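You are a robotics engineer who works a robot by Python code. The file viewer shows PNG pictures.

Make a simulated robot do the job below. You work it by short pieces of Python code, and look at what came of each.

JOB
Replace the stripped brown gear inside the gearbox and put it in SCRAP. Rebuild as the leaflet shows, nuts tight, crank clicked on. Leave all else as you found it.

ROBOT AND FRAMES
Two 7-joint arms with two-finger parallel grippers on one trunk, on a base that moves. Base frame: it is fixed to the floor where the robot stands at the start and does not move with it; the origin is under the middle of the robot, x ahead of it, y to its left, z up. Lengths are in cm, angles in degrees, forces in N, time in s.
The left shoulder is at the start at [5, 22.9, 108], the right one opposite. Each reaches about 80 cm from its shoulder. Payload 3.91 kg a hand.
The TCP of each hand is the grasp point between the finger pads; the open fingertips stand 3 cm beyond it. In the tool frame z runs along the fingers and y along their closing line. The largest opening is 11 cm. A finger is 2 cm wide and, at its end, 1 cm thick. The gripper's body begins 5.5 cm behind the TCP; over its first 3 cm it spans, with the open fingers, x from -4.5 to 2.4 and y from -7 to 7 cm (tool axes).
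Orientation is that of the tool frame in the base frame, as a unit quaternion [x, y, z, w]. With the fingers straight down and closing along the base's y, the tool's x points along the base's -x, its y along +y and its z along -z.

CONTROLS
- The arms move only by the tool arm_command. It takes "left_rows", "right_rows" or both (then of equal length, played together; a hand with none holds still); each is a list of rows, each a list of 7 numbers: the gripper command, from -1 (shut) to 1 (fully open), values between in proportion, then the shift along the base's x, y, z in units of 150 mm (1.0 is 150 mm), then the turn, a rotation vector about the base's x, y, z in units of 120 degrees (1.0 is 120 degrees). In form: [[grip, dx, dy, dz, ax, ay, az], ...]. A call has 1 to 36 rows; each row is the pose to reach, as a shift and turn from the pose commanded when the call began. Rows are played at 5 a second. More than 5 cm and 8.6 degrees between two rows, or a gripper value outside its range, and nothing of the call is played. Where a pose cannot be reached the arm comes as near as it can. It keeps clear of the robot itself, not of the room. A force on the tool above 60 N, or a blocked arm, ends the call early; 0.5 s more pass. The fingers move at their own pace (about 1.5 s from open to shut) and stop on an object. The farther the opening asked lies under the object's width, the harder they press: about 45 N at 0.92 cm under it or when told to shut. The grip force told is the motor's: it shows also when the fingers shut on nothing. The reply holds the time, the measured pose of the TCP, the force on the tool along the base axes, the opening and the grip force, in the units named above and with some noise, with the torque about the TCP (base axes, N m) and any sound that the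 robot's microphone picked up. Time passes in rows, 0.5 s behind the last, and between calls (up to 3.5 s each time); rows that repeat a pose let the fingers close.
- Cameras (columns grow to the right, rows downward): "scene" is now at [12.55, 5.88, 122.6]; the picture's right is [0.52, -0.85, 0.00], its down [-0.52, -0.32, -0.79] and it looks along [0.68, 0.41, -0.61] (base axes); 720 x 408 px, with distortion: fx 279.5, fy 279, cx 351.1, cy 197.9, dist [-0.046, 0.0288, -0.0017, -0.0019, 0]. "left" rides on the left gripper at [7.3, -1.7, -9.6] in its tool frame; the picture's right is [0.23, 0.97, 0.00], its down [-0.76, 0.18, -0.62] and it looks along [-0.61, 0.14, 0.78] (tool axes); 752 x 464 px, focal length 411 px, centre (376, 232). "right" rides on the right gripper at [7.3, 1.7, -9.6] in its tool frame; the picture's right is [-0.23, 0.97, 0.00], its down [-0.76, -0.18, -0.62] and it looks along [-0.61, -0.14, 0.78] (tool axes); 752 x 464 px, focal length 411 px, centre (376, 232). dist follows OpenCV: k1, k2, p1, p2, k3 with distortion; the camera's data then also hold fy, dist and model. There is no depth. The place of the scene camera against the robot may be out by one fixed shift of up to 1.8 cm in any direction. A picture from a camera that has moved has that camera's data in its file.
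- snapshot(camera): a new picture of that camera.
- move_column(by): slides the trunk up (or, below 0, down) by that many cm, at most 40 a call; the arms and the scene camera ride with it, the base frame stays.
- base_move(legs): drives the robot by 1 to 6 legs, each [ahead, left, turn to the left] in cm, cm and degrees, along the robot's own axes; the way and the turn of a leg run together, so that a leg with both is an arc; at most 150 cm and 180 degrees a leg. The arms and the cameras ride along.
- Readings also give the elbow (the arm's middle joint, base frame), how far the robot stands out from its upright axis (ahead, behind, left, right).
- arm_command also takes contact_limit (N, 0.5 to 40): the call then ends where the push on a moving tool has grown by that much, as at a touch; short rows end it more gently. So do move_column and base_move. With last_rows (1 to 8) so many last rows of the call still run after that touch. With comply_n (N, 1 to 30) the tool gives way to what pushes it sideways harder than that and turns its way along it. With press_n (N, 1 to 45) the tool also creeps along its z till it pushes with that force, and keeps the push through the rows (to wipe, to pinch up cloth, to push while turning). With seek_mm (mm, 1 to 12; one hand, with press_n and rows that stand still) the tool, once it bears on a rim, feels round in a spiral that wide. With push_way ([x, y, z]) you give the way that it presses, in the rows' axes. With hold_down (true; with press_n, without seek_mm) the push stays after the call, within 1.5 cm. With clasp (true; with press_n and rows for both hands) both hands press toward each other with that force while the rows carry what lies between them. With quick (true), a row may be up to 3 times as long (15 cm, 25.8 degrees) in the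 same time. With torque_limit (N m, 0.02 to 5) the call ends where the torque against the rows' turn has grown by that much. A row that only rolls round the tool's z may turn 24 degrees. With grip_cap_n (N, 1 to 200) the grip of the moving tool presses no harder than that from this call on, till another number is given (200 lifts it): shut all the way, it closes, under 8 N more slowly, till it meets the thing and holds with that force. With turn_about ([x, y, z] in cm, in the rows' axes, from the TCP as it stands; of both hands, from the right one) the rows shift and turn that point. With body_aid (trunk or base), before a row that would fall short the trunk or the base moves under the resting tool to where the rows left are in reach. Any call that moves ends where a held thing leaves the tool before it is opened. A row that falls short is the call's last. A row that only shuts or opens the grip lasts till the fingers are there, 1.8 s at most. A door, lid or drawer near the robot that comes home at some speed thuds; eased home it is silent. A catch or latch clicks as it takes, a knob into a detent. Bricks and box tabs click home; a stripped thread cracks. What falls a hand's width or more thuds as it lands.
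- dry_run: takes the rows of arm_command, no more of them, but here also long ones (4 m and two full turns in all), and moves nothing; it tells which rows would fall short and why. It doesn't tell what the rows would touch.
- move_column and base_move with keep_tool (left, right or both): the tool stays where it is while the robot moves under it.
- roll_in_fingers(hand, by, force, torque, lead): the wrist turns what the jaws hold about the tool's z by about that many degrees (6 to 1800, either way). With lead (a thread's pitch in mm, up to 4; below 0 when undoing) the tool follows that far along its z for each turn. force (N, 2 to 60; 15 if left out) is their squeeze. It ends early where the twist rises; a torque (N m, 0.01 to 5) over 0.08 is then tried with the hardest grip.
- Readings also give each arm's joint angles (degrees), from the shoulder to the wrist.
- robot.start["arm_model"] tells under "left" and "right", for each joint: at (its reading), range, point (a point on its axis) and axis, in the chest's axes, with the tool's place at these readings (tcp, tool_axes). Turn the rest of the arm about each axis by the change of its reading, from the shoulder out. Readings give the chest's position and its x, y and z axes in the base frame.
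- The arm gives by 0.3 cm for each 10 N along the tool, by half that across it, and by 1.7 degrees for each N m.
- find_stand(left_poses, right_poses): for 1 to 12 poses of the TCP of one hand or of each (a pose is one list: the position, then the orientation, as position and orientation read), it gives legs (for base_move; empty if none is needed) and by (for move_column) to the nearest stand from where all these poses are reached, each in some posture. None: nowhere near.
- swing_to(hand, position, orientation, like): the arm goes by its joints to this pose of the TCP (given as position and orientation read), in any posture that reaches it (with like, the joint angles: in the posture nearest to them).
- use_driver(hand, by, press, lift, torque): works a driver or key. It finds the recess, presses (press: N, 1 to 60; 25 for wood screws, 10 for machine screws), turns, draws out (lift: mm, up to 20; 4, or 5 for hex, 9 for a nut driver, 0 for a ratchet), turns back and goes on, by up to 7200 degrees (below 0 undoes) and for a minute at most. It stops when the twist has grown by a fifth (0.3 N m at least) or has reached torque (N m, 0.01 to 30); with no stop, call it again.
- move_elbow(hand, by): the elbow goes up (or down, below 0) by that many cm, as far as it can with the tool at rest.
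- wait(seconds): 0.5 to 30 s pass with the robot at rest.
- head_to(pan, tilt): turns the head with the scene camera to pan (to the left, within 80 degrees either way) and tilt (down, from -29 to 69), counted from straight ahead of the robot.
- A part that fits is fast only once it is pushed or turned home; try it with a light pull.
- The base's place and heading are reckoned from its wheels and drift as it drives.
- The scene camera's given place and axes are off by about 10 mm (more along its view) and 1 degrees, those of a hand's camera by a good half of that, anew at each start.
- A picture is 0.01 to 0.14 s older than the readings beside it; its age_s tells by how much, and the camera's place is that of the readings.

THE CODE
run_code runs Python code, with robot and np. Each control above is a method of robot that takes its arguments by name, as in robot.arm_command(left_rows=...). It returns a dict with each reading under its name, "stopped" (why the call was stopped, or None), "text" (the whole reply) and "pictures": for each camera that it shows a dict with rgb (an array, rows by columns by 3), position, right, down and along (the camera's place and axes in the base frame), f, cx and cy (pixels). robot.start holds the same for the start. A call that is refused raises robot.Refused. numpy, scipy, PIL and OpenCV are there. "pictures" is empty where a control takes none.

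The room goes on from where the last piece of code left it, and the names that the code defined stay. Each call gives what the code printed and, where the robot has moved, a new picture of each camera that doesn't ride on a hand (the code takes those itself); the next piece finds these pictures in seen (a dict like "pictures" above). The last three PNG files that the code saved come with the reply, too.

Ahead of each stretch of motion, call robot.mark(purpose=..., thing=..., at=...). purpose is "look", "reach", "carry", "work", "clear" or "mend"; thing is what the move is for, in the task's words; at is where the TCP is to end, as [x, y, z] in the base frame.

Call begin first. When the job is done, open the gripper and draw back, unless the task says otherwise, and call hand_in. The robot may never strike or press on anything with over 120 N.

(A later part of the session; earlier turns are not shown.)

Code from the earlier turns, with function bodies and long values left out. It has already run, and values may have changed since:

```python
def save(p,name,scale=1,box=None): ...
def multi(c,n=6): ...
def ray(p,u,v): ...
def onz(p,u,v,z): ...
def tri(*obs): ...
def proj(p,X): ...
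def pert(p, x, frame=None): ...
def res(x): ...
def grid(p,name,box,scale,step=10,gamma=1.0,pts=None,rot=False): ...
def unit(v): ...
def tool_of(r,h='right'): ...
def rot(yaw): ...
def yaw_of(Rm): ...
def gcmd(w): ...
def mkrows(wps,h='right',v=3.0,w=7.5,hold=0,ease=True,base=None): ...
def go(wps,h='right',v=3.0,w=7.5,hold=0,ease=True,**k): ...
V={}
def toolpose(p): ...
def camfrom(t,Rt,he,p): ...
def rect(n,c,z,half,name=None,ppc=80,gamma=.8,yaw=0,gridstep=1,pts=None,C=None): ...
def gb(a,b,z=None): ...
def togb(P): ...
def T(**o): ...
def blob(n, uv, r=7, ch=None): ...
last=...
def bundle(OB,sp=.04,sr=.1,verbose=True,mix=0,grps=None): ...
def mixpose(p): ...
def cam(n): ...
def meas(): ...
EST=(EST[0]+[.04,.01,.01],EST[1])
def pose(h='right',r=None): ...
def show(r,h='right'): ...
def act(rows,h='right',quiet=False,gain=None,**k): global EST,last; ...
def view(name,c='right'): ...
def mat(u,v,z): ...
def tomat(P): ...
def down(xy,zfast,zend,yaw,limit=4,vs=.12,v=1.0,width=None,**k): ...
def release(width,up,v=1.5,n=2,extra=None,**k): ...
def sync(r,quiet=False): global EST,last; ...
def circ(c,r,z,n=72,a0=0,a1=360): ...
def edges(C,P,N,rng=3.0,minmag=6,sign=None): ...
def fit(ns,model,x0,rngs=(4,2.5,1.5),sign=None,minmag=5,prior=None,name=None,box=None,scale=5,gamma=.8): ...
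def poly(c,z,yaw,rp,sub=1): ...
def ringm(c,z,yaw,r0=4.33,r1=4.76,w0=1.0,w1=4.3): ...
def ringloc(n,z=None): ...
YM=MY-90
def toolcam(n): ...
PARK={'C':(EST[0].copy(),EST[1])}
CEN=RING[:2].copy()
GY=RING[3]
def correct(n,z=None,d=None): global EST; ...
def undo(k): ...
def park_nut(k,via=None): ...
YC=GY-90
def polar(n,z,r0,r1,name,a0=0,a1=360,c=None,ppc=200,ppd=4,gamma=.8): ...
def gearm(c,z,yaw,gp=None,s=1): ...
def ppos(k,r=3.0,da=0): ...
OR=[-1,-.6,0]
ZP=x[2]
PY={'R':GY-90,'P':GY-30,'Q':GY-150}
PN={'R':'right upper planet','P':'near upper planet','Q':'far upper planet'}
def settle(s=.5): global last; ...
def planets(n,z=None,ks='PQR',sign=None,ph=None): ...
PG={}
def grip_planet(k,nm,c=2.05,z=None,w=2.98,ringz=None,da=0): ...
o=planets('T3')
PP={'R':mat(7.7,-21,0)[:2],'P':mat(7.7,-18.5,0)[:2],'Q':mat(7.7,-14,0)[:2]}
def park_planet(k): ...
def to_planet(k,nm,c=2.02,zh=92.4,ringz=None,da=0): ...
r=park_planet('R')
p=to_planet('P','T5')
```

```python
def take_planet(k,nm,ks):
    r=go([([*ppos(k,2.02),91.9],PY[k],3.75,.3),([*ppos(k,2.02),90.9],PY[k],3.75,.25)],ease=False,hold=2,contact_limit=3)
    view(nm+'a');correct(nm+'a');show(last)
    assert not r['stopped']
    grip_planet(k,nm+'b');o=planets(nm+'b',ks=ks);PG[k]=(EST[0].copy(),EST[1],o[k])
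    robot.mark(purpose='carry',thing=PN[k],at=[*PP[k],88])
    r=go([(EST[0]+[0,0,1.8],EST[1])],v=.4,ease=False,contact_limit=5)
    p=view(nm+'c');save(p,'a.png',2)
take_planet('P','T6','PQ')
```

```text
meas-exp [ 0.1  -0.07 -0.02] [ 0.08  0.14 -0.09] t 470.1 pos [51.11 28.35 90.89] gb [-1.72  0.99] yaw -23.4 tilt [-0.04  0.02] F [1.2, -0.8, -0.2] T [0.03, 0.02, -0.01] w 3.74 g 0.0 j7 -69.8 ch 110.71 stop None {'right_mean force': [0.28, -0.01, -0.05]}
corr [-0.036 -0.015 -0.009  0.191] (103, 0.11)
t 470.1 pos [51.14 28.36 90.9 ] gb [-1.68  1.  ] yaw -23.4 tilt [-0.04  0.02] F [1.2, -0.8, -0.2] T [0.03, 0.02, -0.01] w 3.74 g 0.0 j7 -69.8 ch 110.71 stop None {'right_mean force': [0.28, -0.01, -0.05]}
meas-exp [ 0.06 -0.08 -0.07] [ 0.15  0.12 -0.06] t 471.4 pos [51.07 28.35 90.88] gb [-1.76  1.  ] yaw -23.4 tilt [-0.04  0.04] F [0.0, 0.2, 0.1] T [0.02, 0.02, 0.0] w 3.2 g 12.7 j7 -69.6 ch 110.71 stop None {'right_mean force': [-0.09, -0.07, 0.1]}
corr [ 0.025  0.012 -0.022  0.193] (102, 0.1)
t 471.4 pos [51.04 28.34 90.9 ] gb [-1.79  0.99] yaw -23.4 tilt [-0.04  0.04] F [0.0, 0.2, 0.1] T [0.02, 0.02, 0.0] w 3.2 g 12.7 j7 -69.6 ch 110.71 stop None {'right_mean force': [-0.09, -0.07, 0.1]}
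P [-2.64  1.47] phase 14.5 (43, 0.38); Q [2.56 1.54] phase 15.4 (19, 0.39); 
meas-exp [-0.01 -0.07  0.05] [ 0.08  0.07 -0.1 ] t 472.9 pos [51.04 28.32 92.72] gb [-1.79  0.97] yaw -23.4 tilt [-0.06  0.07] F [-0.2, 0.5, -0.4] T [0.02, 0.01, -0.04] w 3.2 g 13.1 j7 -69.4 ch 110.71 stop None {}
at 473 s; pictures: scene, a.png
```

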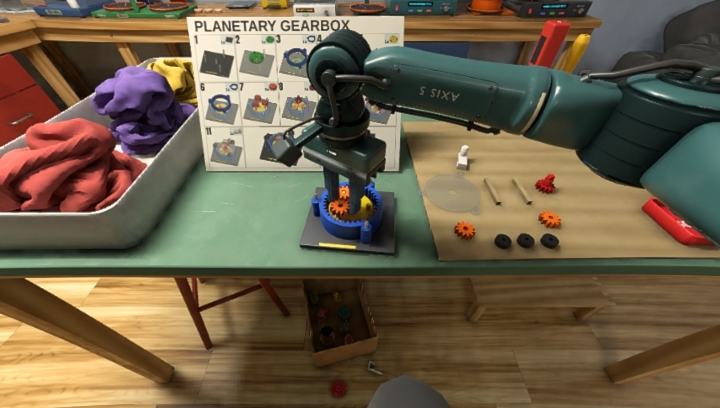

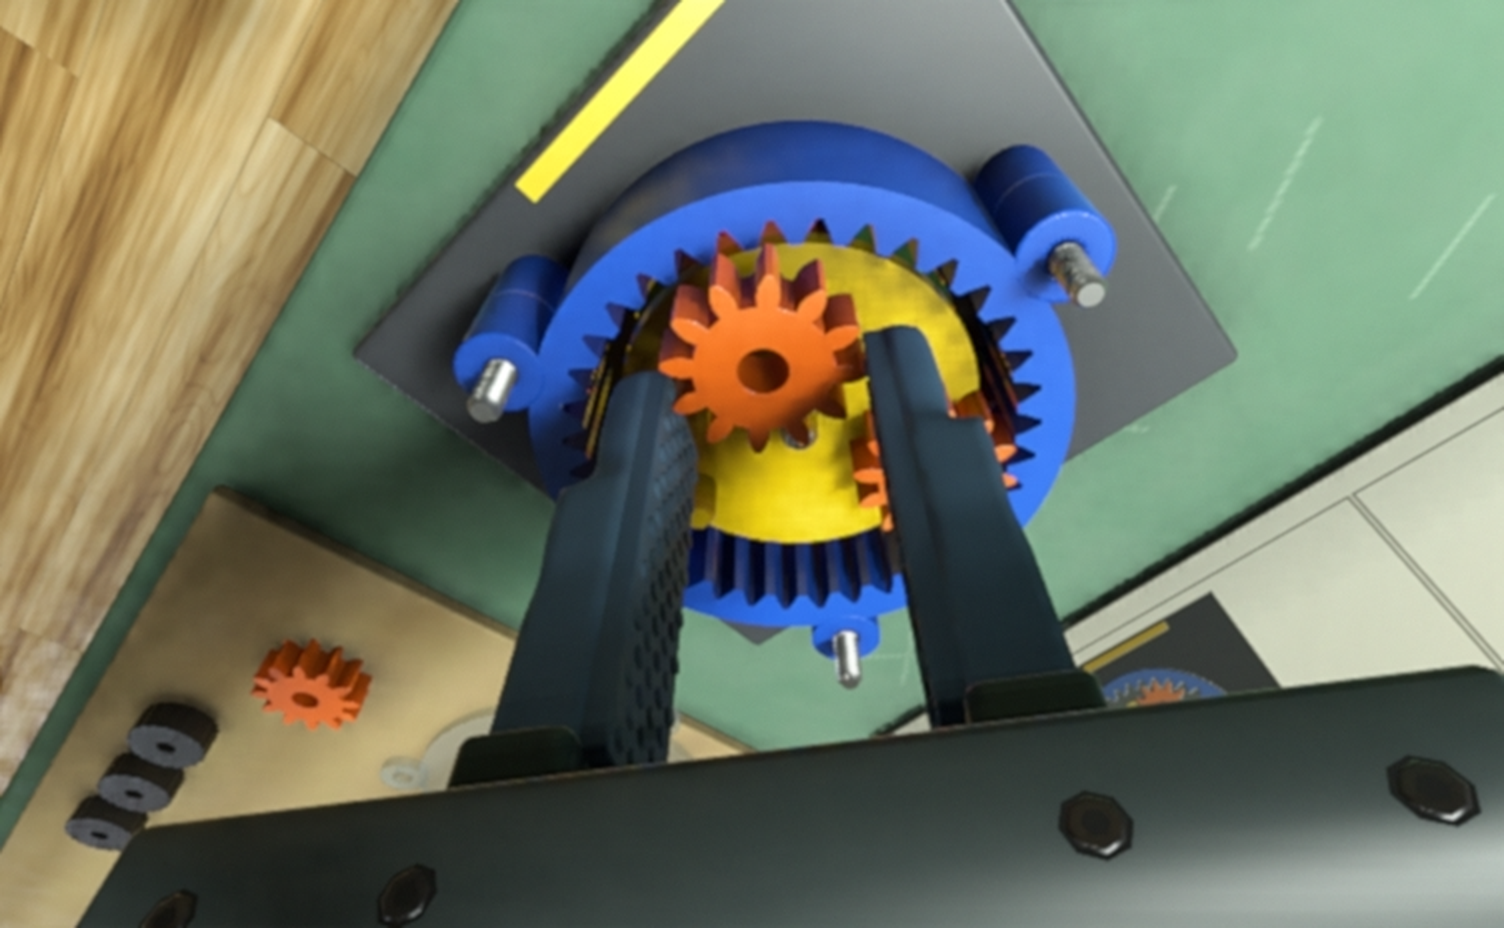

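```python
r=park_planet('P')
assert r['stopped'] and abs(EST[0][2]-88)<.3
robot.mark(purpose='clear',thing=PN['P'],at=list(EST[0]+[0,0,2.2]))
act(release(3.9,2.2,v=1.2));view('pkP2')
p=to_planet('Q','T7');planets('T7',ks='Q');save(p,'a.png',2);save(V['pkP2'],'b.png')
```

```text
meas-exp [-0.02 -0.09 -0.16] [ 0.09 -0.25  0.47] t 476.1 pos [59.   -4.09 88.91] gb [  2.36 -32.15] yaw -76.2 tilt [0.15 0.05] F [0.6, 0.6, 0.2] T [0.0, -0.03, 0.0] w 3.2 g 12.7 j7 -50.5 ch 110.71 stop None {}
meas-exp [-0.01 -0.04  0.38] [ 0.06  0.21 -0.  ] t 478.1 pos [59.   -4.09 87.98] gb [  2.36 -32.14] yaw -76.5 tilt [-0.21  0.06] F [0.3, -0.1, 0.4] T [-0.01, -0.02, -0.05] w 3.2 g 12.7 j7 -50.3 ch 110.7 stop stopped in row 8 (right hand): the force on the tool changed by as much as was asked; the commanded pose now lies on the row's line, as far along as the tool got {'stopped in row 8 (right hand)': "the force on the tool changed by as much as was asked; the commanded pose now lies on the row's line, as far along as the tool got"}
meas-exp [0.02 0.01 0.15] [-0.06  0.06  0.01] t 479.9 pos [59.   -4.08 90.23] gb [  2.37 -32.14] yaw -76.5 tilt [-0.23  0.04] F [0.8, 0.5, -0.1] T [0.0, -0.02, 0.0] w 3.9 g 0.1 j7 -50.0 ch 110.71 stop None {}
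meas-exp [ 0.02 -0.02  0.13] [-0.31  0.06  0.04] t 483.5 pos [54.56 28.76 92.48] gb [1.76 1.  ] yaw -143.3 tilt [-0.04 -0.18] F [-0.1, -0.2, 0.0] T [0.03, 0.0, -0.03] w 3.73 g 0.1 j7 43.1 ch 110.71 stop None {'right_mean force': [0.28, 0.14, -0.16]}
corr [-0.14   0.003 -0.12   0.286] (104, 0.17)
t 483.5 pos [54.7  28.76 92.6 ] gb [1.9  0.98] yaw -143.3 tilt [-0.04 -0.18] F [-0.1, -0.2, 0.0] T [0.03, 0.0, -0.03] w 3.73 g 0.1 j7 43.1 ch 110.71 stop None {'right_mean force': [0.28, 0.14, -0.16]}
Q [2.56 1.55] phase 14.9 (43, 0.42);
at 484 s; pictures: scene, a.png, b.png
```

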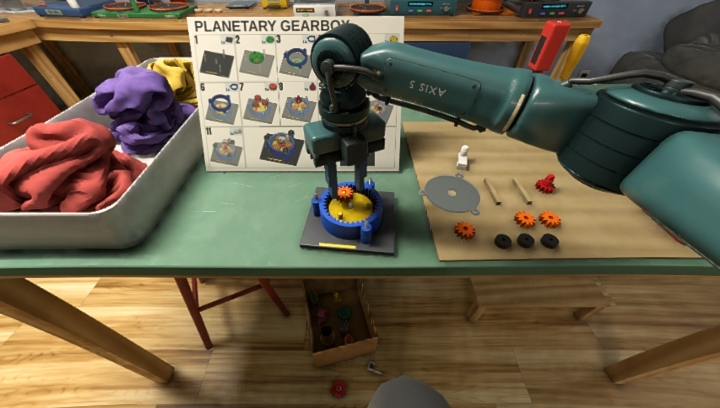

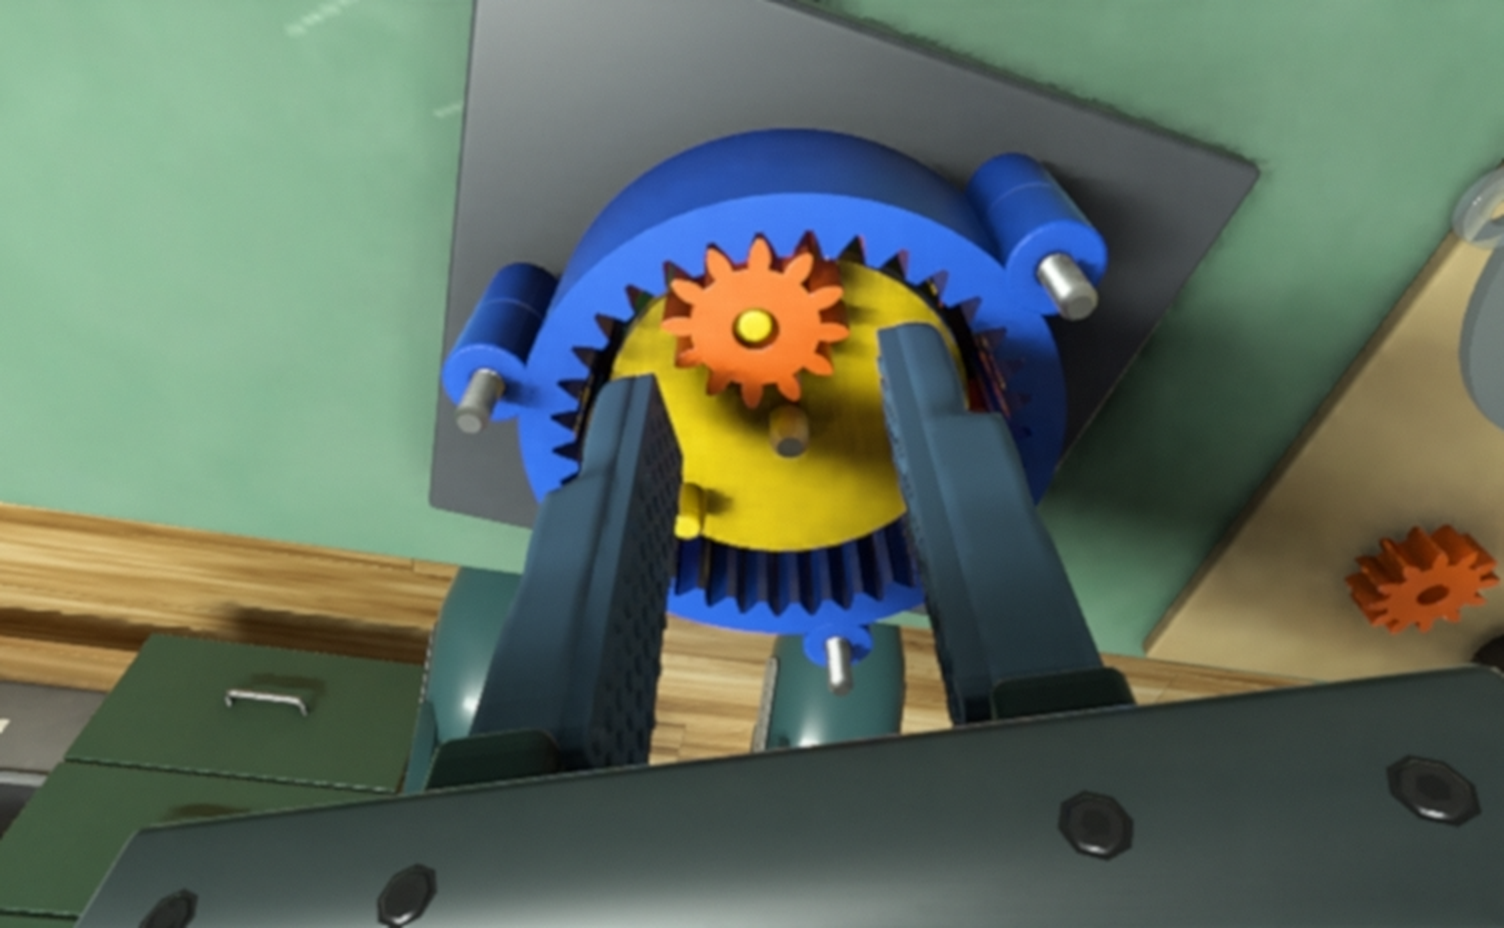

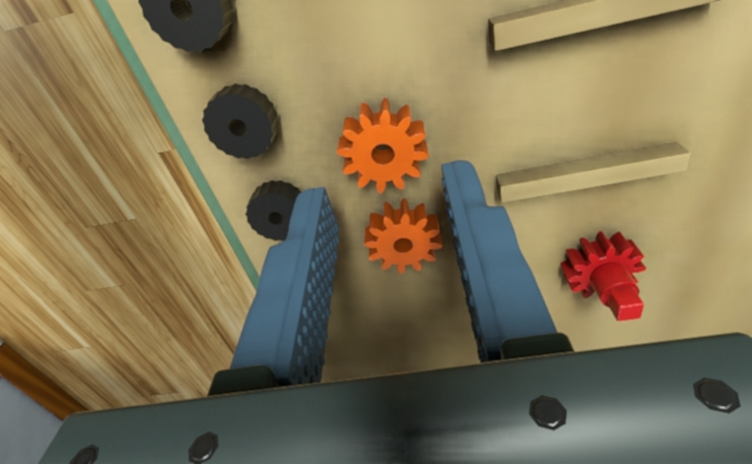

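```python
take_planet('Q','T8','Q')
assert 3.1<last['right_width']<3.35
r=park_planet('Q')
assert r['stopped'] and abs(EST[0][2]-88)<.3
robot.mark(purpose='clear',thing=PN['Q'],at=list(EST[0]+[0,0,2.2]))
act(release(3.9,2.2,v=1.2));view('pkQ2')
robot.mark(purpose='reach',thing='upper blue ring',at=[*CEN,90.6])
go([([57,5,94.5],YM,6),([*(CEN+[.3,-4]),95.5],YC,11),([*CEN,92.2],YC,11,1.5)],v=3.5,hold=3)
p=view('G1');correct('G1');show(last);save(p,'b.png',2);save(V['pkQ2'],'c.png')
```

```text
meas-exp [-0.14  0.02 -0.2 ] [-0.28  0.06  0.03] t 485.5 pos [54.51 28.78 90.84] gb [1.71 1.02] yaw -143.3 tilt [-0.02 -0.08] F [-0.3, 0.0, 0.3] T [0.01, -0.03, 0.0] w 3.73 g 0.0 j7 43.4 ch 110.71 stop None {'right_mean force': [-0.31, -0.24, -0.14]}
corr [ 0.028 -0.106  0.033  0.302] (103, 0.27)
t 485.5 pos [54.48 28.88 90.81] gb [1.69 1.13] yaw -143.3 tilt [-0.02 -0.08] F [-0.3, 0.0, 0.3] T [0.01, -0.03, 0.0] w 3.73 g 0.0 j7 43.4 ch 110.71 stop None {'right_mean force': [-0.31, -0.24, -0.14]}
meas-exp [-0.08 -0.05 -0.09] [0.22 0.28 0.08] t 491.6 pos [54.55 28.77 90.78] gb [1.75 1.01] yaw -143.3 tilt [-0.08  0.06] F [-0.3, 0.5, -1.0] T [0.02, -0.02, 0.05] w 3.24 g 10.3 j7 43.2 ch 110.71 stop None {'right_mean force': [0.16, 0.05, -0.04]}
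corr [-0.045 -0.016 -0.021  0.251] (101, 0.19)
t 491.6 pos [54.6  28.79 90.8 ] gb [1.8  1.02] yaw -143.3 tilt [-0.08  0.06] F [-0.3, 0.5, -1.0] T [0.02, -0.02, 0.05] w 3.24 g 10.3 j7 43.2 ch 110.71 stop None {'right_mean force': [0.16, 0.05, -0.04]}
Q [2.6  1.52] phase 16.1 (47, 0.46); 
meas-exp [-0.1  -0.03 -0.11] [0.16 0.16 0.03] t 493.0 pos [54.57 28.78 92.57] gb [1.76 1.02] yaw -143.3 tilt [-0.13  0.11] F [0.3, -0.1, -0.3] T [0.04, 0.01, -0.02] w 3.24 g 10.2 j7 43.2 ch 110.71 stop None {}
meas-exp [-0.13  0.06 -0.  ] [ 0.07  0.04 -0.27] t 496.5 pos [57.88  0.37 89.  ] gb [  1.76 -27.58] yaw -76.7 tilt [-0.03  0.04] F [0.3, 0.0, -0.4] T [-0.03, 0.0, -0.02] w 3.24 g 10.2 j7 -42.9 ch 110.71 stop None {}
meas-exp [ 0.05 -0.17  0.36] [ 0.07  0.02 -0.24] t 498.5 pos [58.01  0.16 87.96] gb [  1.87 -27.8 ] yaw -76.7 tilt [-0.02  0.07] F [0.9, 0.3, 0.0] T [0.01, 0.0, -0.01] w 3.24 g 10.3 j7 -43.4 ch 110.95 stop stopped in row 7 (right hand): the force on the tool changed by as much as was asked; the commanded pose now lies on the row's line, as far along as the tool got {'stopped in row 7 (right hand)': "the force on the tool changed by as much as was asked; the commanded pose now lies on the row's line, as far along as the tool got"}
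meas-exp [0.07 0.01 0.1 ] [ 0.    0.04 -0.03] t 500.2 pos [58.03  0.16 90.19] gb [  1.89 -27.81] yaw -76.7 tilt [-0.03  0.07] F [-0.5, 0.3, -0.2] T [-0.01, 0.03, 0.03] w 3.95 g 0.1 j7 -43.2 ch 110.96 stop None {}
meas-exp [-0.02  0.07 -0.11] [ 0.02 -0.06  0.2 ] t 503.4 pos [52.92 27.61 92.13] gb [-0.    0.04] yaw -83.2 tilt [0.04 0.01] F [0.4, 0.3, 0.3] T [0.01, 0.0, -0.01] w 10.96 g 0.0 j7 -13.3 ch 110.96 stop None {'right_mean force': [-0.06, 0.28, -0.19]}
corr [-0.048 -0.132 -0.018  0.209] (144, 0.14)
t 503.4 pos [52.97 27.74 92.15] gb [0.06 0.17] yaw -83.2 tilt [0.04 0.01] F [0.4, 0.3, 0.3] T [0.01, 0.0, -0.01] w 10.96 g 0.0 j7 -13.3 ch 110.96 stop None {'right_mean force': [-0.06, 0.28, -0.19]}
at 503 s; pictures: scene, a.png, b.png, c.png
```

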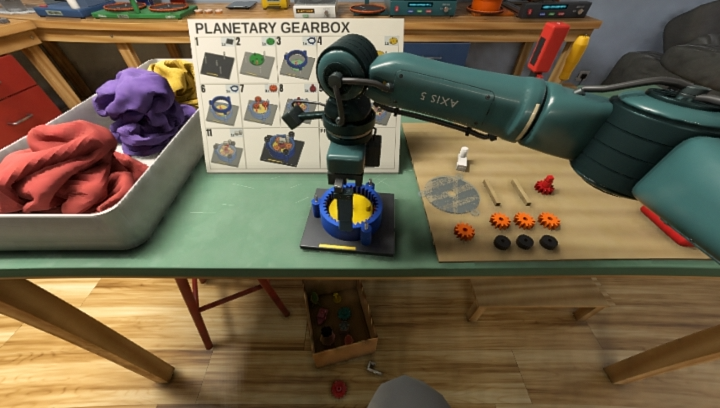

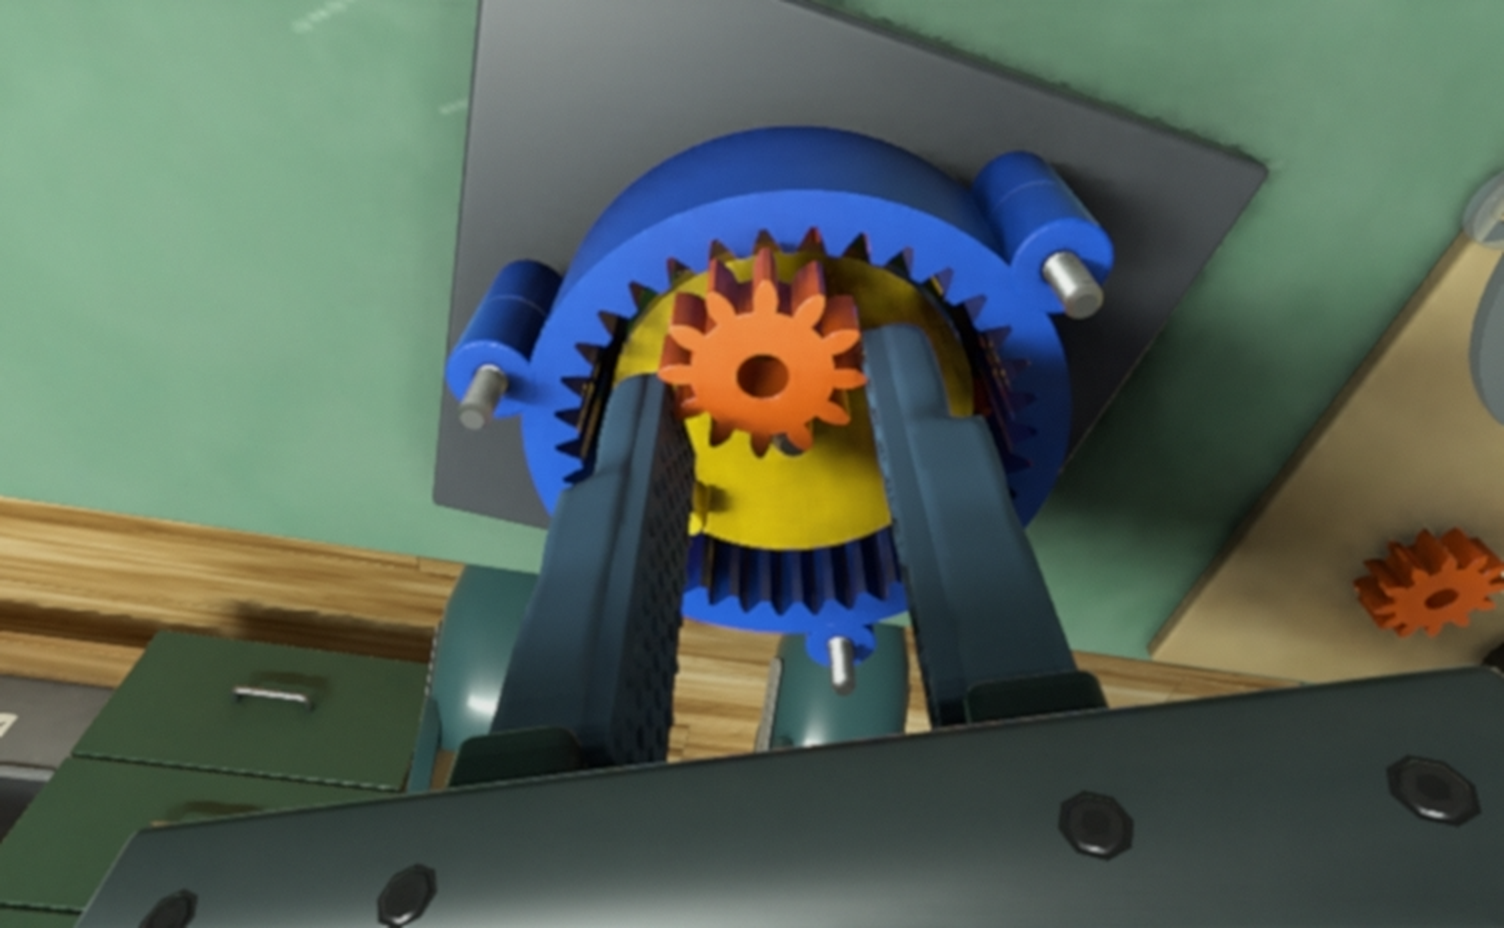

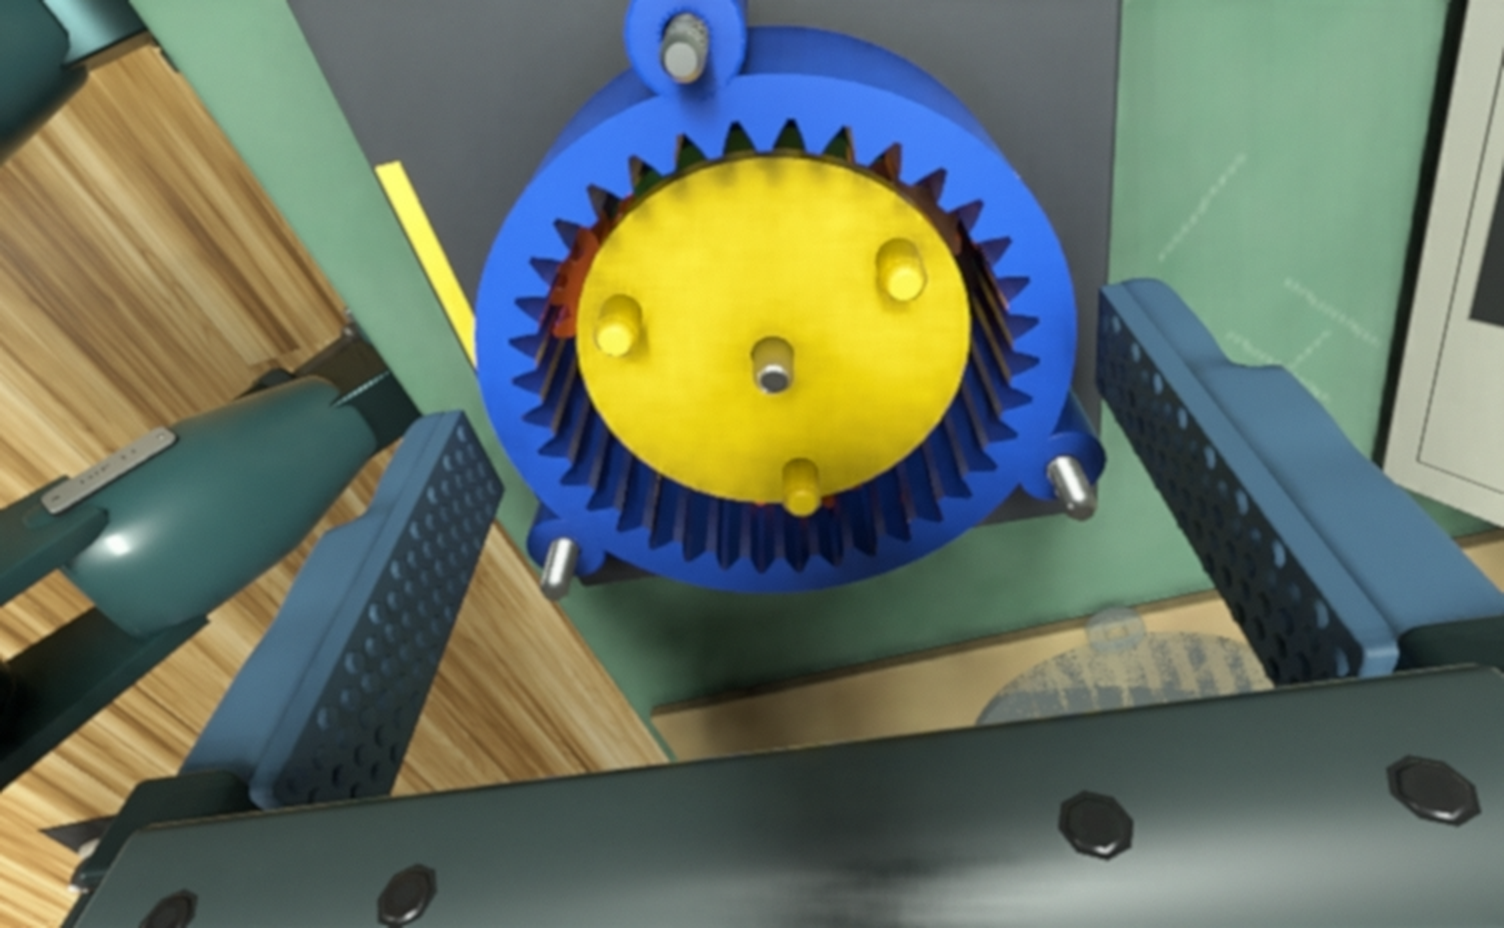

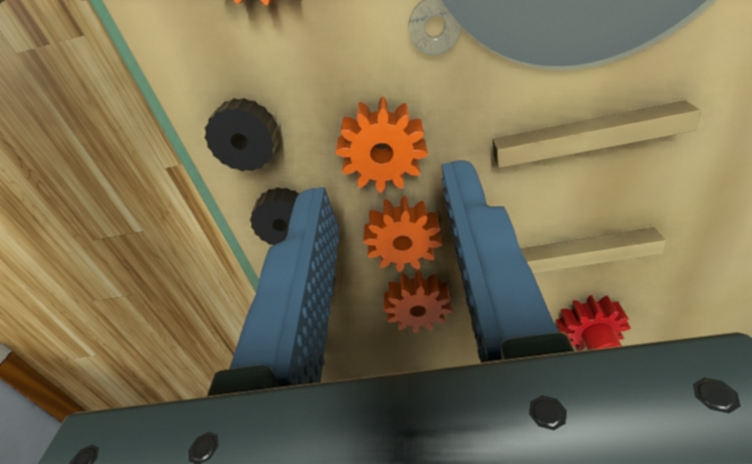

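```python
r=go([([*CEN,91.85],YC,11,.12),([*CEN,90.55],YC,11,.25)],ease=False,hold=1,contact_limit=3)
p=view('G2');correct('G2');show(last);save(p,'a.png',2)
```

```text
meas-exp [-0.08 -0.03 -0.05] [-0.02 -0.05  0.19] t 505.6 pos [52.91 27.55 90.53] gb [-0.02 -0.01] yaw -83.3 tilt [ 0.01 -0.01] F [0.4, 0.5, 0.1] T [0.0, -0.01, 0.01] w 10.96 g 0.0 j7 -13.3 ch 110.96 stop None {}
corr [-0.006 -0.014  0.03   0.134] (141, 0.15)
t 505.6 pos [52.91 27.57 90.5 ] gb [-0.02  0.01] yaw -83.3 tilt [ 0.01 -0.01] F [0.4, 0.5, 0.1] T [0.0, -0.01, 0.01] w 10.96 g 0.0 j7 -13.3 ch 110.96 stop None {}
at 506 s; pictures: scene, a.png
```

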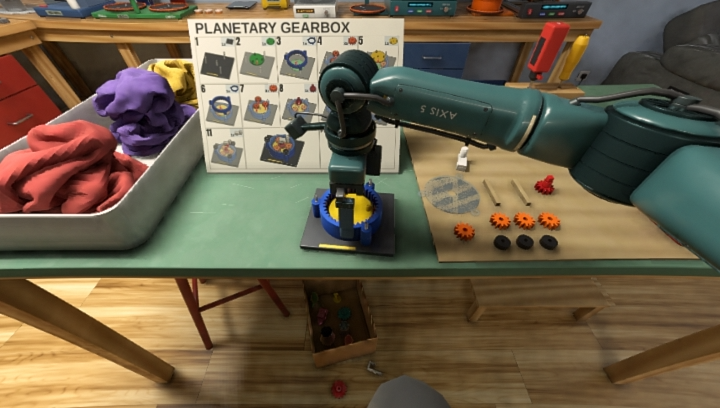

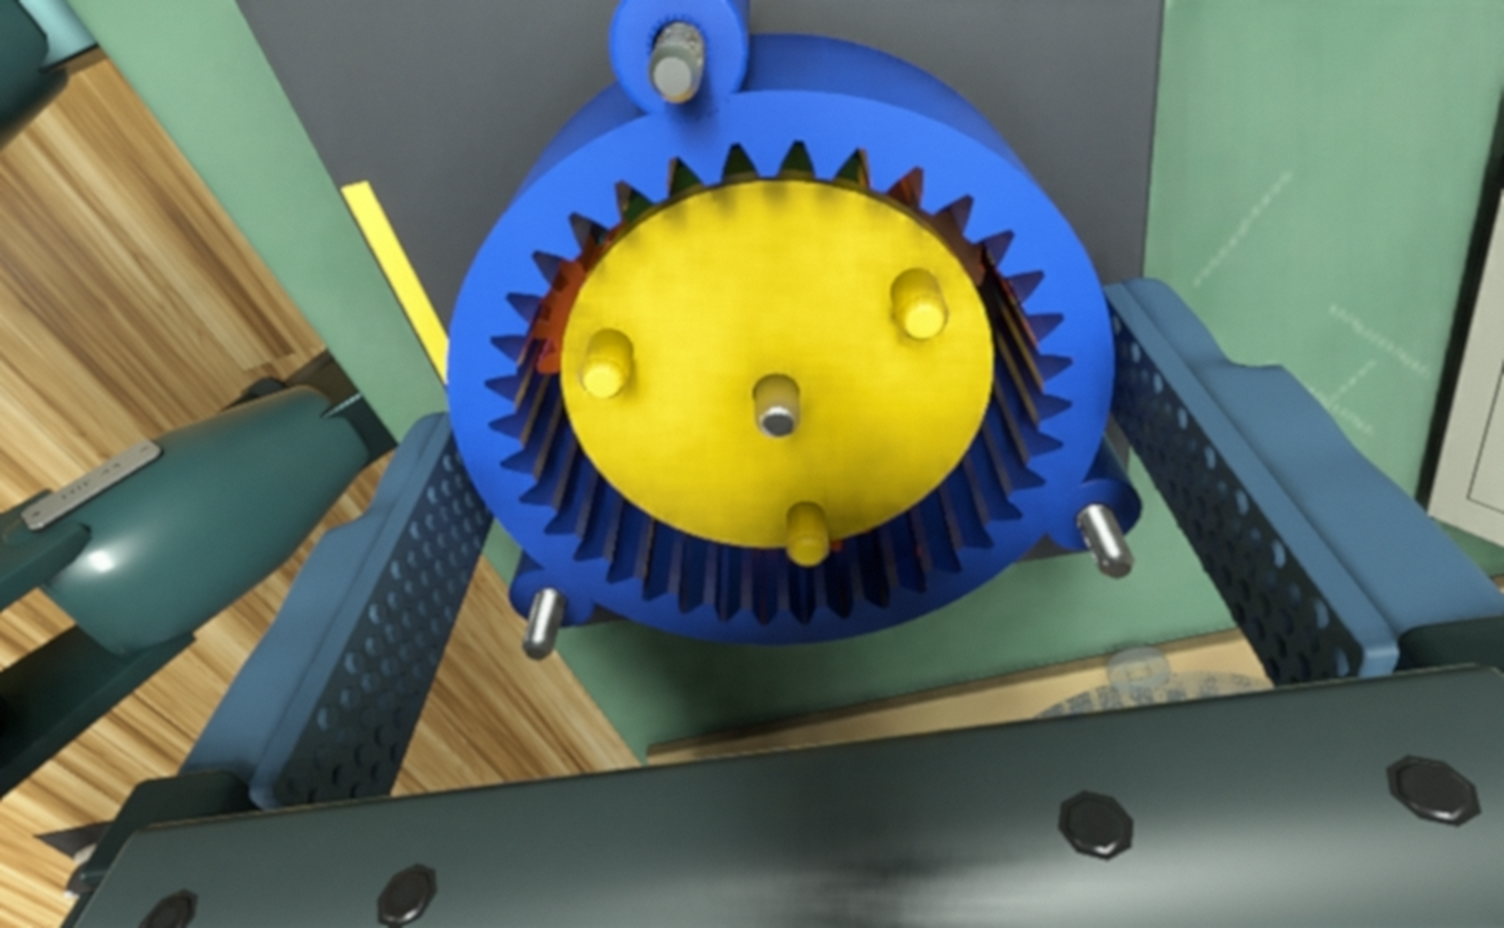

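```python
RGP=mat(8,-33,0)[:2]
act([[gcmd(10.25),0,0,0,0,0,0]]*3)
view('G3');correct('G3');RG_GRASP=(EST[0].copy(),EST[1]);show(last)
robot.mark(purpose='carry',thing='upper blue ring',at=[*RGP,88.15])
r=go([(EST[0]+[0,0,3.7],EST[1])],v=.4,ease=False,hold=2,contact_limit=8)
p=view('G4');save(p,'a.png',2)
```

```text
meas-exp [-0.05 -0.05 -0.01] [-0.02 -0.02  0.13] t 506.6 pos [52.9  27.55 90.5 ] gb [-0.03 -0.01] yaw -83.3 tilt [ 0.02 -0.01] F [1.0, -0.2, 0.4] T [0.0, -0.06, 0.01] w 10.7 g 20.3 j7 -13.3 ch 110.96 stop None {'right_mean force': [0.3, -0.06, 0.09]}
corr [-0.047 -0.004  0.003  0.   ] (142, 0.16)
t 506.6 pos [52.94 27.56 90.5 ] gb [ 0.01 -0.01] yaw -83.3 tilt [ 0.02 -0.01] F [1.0, -0.2, 0.4] T [0.0, -0.06, 0.01] w 10.7 g 20.3 j7 -13.3 ch 110.96 stop None {'right_mean force': [0.3, -0.06, 0.09]}
meas-exp [-0.05 -0.12  0.1 ] [0.   0.11 0.17] t 509.2 pos [52.93 27.52 94.23] gb [-0.01 -0.04] yaw -83.2 tilt [-0.01 -0.01] F [0.5, 0.2, 0.0] T [0.03, 0.0, -0.01] w 10.7 g 21.0 j7 -13.0 ch 110.96 stop None {'right_mean force': [0.06, 0.05, -0.42]}
at 509 s; pictures: scene, a.png
```

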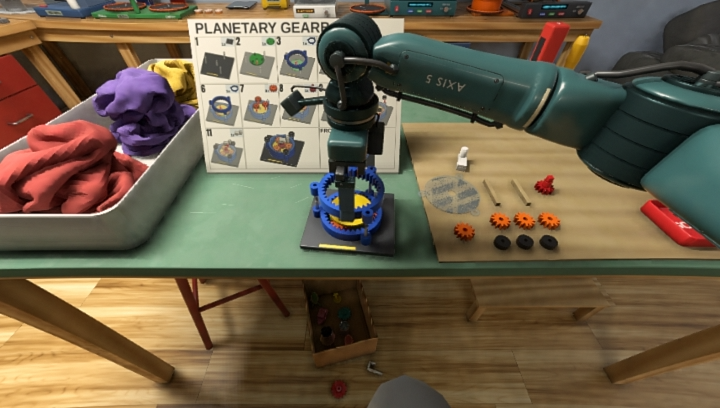

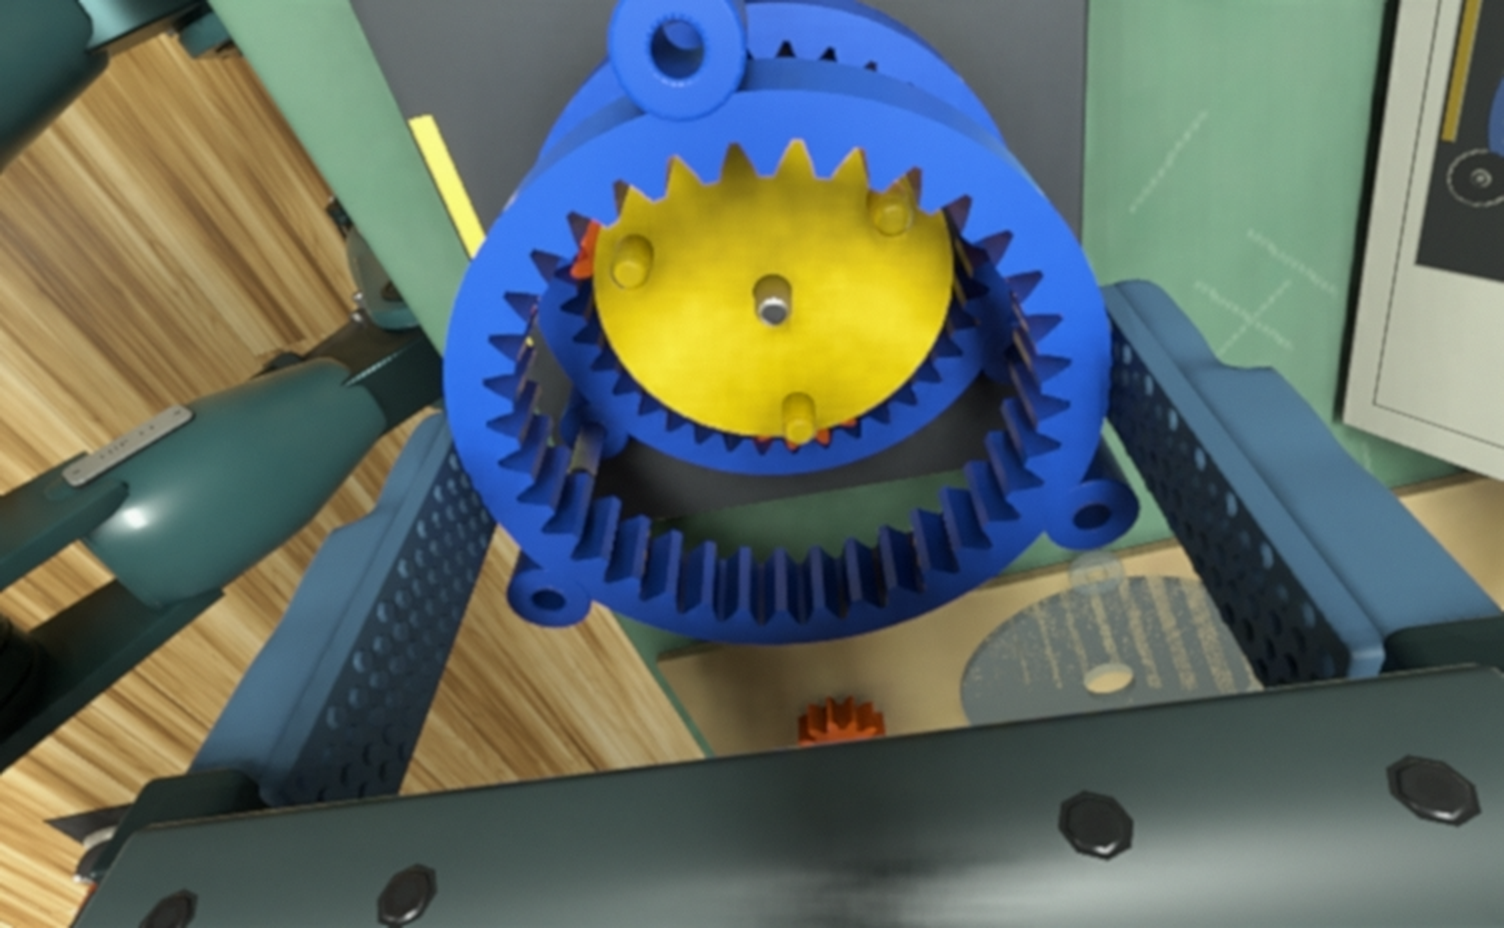

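```python
p0=EST[0]
go([(p0+[0,0,1.0],YC,None,1.5),(p0+[1,-5,1.8],YC+1),([*(RGP+[-1,5]),94.5],YM),([*RGP,92],YM,None,2.5),([*RGP,89.2],YM,None,2)],v=4)
r=down(RGP,88.55,87.8,YM,limit=3)
PARK['ring']=(EST[0].copy(),EST[1])
p=view('G5');save(p,'a.png',2)
```

```text
meas-exp [-0.16 -0.08  0.04] [-0.33 -0.03  0.17] t 513.0 pos [ 62.59 -18.12  89.22] gb [  4.3  -46.49] yaw -76.4 tilt [ 0.02 -0.2 ] F [0.0, 0.3, -0.7] T [-0.01, 0.01, -0.01] w 10.7 g 20.9 j7 -74.8 ch 110.96 stop None {}
meas-exp [0.   0.11 0.25] [ 0.15 -0.03  0.08] t 514.9 pos [ 62.69 -17.96  88.05] gb [  4.42 -46.34] yaw -76.4 tilt [0.03 0.15] F [-0.7, -0.9, 0.3] T [-0.03, -0.01, 0.04] w 10.7 g 21.1 j7 -75.1 ch 110.95 stop stopped in row 7 (right hand): the force on the tool changed by as much as was asked; the commanded pose now lies on the row's line, as far along as the tool got {'stopped in row 7 (right hand)': "the force on the tool changed by as much as was asked; the commanded pose now lies on the row's line, as far along as the tool got"}
at 515 s; pictures: scene, a.png
```

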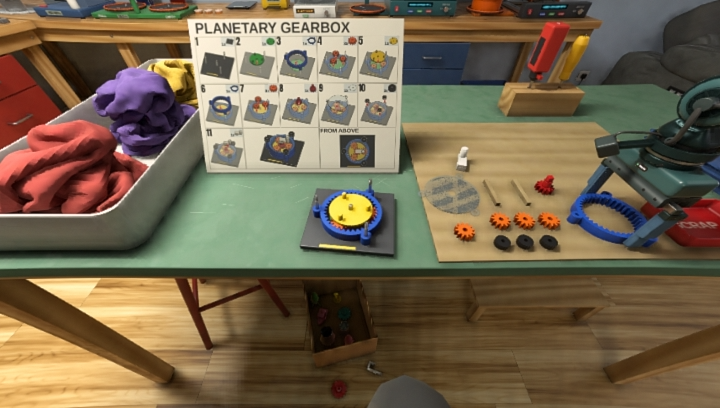

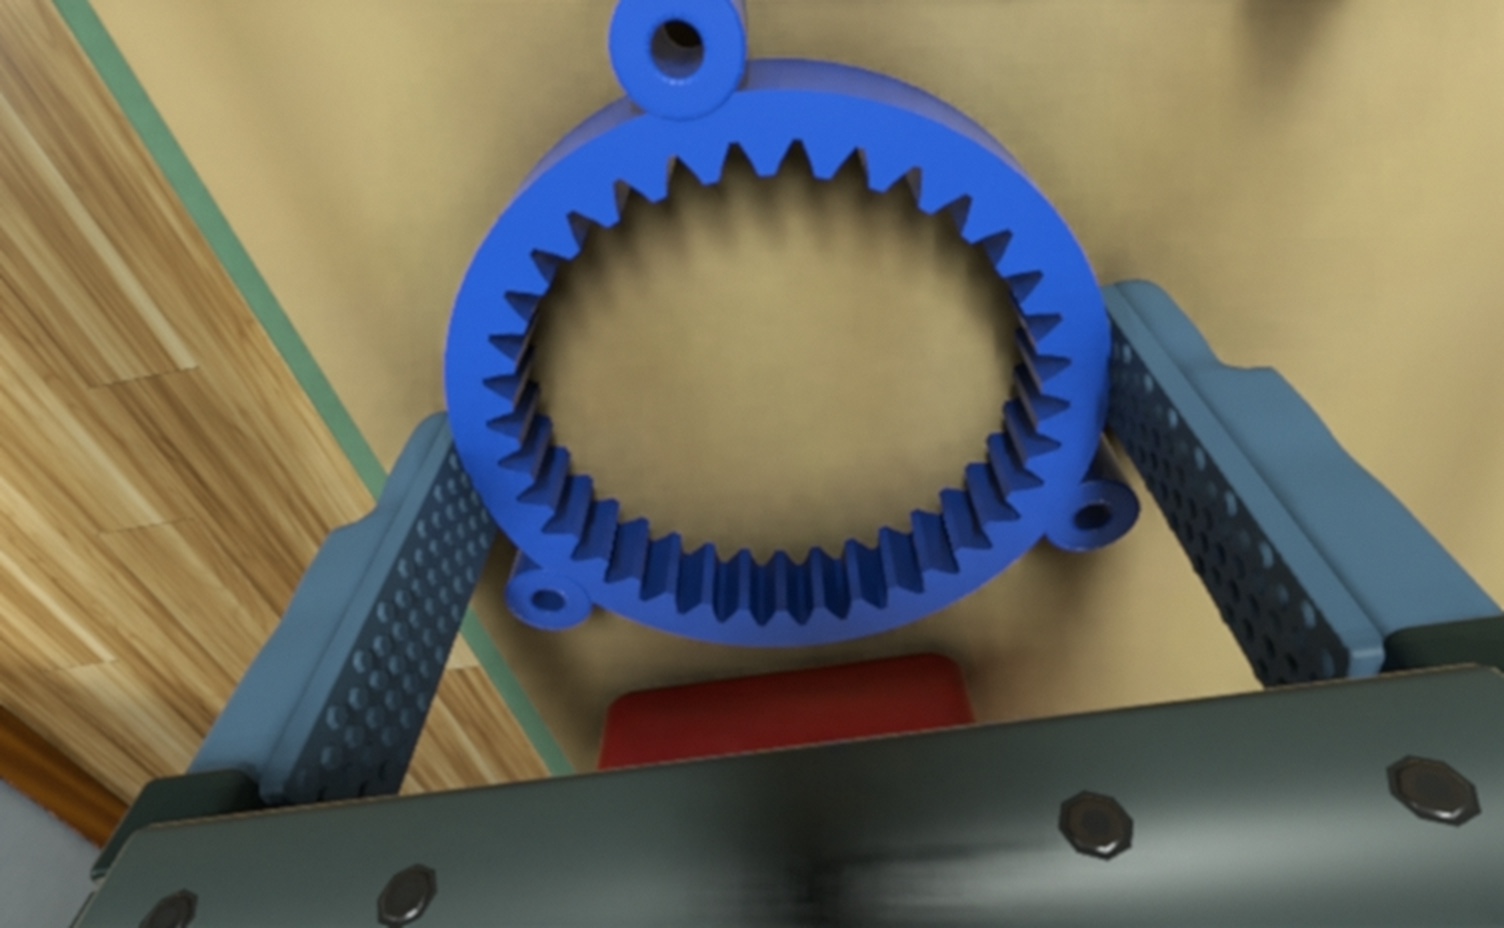

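```python
robot.mark(purpose='clear',thing='upper blue ring',at=list(EST[0]+[0,0,2.5]))
act(release(11,2.5,v=1.0));view('G6')
robot.mark(purpose='reach',thing='yellow carrier',at=[*CEN,89.97])
p0=EST[0]
go([(p0+[-1,6,3.5],YM,10),([*(CEN+[.3,-4]),95.5],YC,8.4),([*CEN,92],YC,8.4,1.5)],v=4,hold=3)
ZR1=87.06
p=view('K1');correct('K1',ZR1);show(last);save(p,'a.png',2);save(V['G6'],'b.png')
```

```text
meas-exp [ 0.02 -0.09  0.02] [0.06 0.09 0.02] t 516.8 pos [ 62.69 -17.98  90.55] gb [  4.42 -46.37] yaw -76.4 tilt [0.01 0.17] F [0.4, -0.1, 0.0] T [0.02, 0.02, -0.01] w 10.97 g 0.0 j7 -75.0 ch 110.96 stop None {}
meas-exp [ 0.03 -0.09  0.09] [-0.16  0.08 -0.13] t 520.9 pos [52.95 27.51 92.06] gb [ 0.01 -0.06] yaw -83.4 tilt [-0.05 -0.09] F [-0.5, 0.4, 0.1] T [0.04, 0.03, 0.02] w 8.52 g 0.0 j7 -13.4 ch 111.26 stop None {'right_mean force': [0.21, -0.04, -0.06]}
corr [-0.027 -0.03  -0.003  0.246] (143, 0.11)
t 520.9 pos [52.97 27.54 92.06] gb [ 0.04 -0.03] yaw -83.4 tilt [-0.05 -0.09] F [-0.5, 0.4, 0.1] T [0.04, 0.03, 0.02] w 8.52 g 0.0 j7 -13.4 ch 111.26 stop None {'right_mean force': [0.21, -0.04, -0.06]}
at 521 s; pictures: scene, a.png, b.png
```

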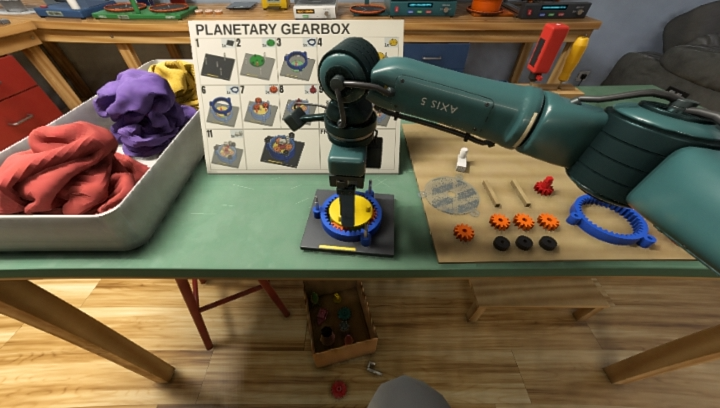

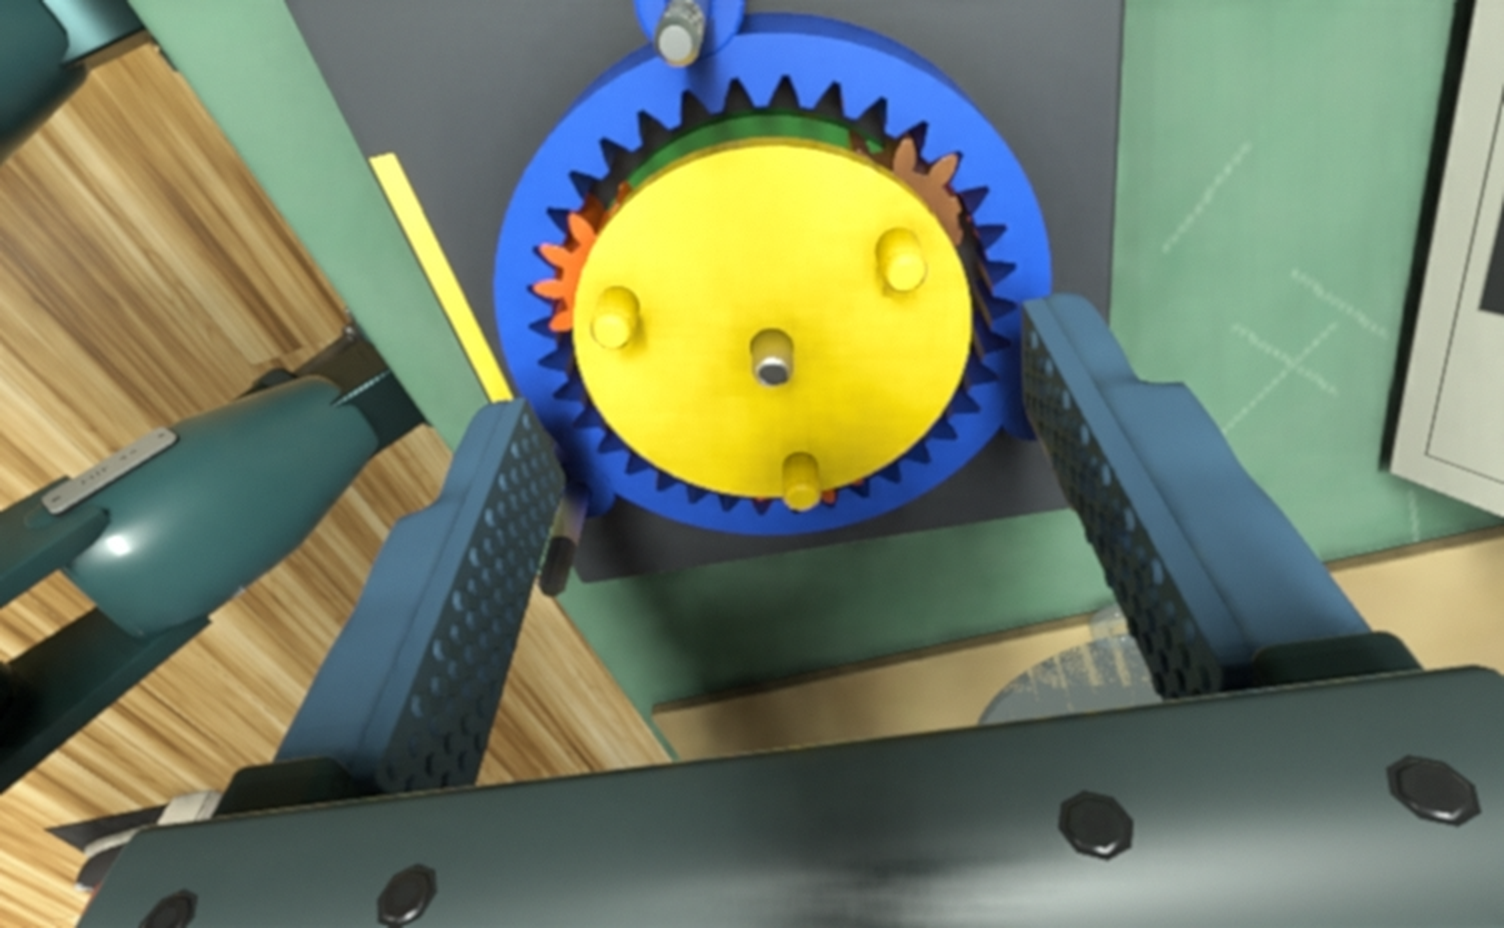

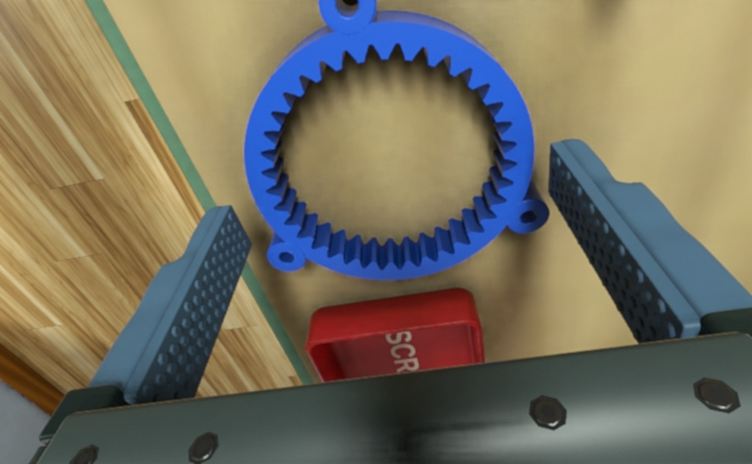

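```python
YE=[-.5,-.6,1]
def carrier(n,c0=None,z0=87.59,a0=0,name=None):
    c0=CEN if c0 is None else c0
    x,q=fit(n,lambda x:circ(x[:2],3.8,x[2],120),[*c0,z0],rngs=(5,3,1.5),sign=[-1,-1,.3],minmag=3,name=name)
    return x,q
for n in ('K1','G1','G2'): 
    x,q=carrier(n,name='a.png' if n=='K1' else None);print(n,togb(x),q)
rect('K1',CEN,88.79,5,'b.png',ppc=110,yaw=GY,gamma=1.6)
grid(V['K1'],'c.png',(320,50,500,160),7,gamma=.8)
```

```text
K1 [1.000e-02 7.000e-02 8.769e+01] (118, 0.1)
G1 [1.00e-02 6.00e-02 8.77e+01] (116, 0.11)
G2 [1.000e-02 6.000e-02 8.768e+01] (117, 0.11)
at 521 s; pictures: a.png, b.png, c.png
```

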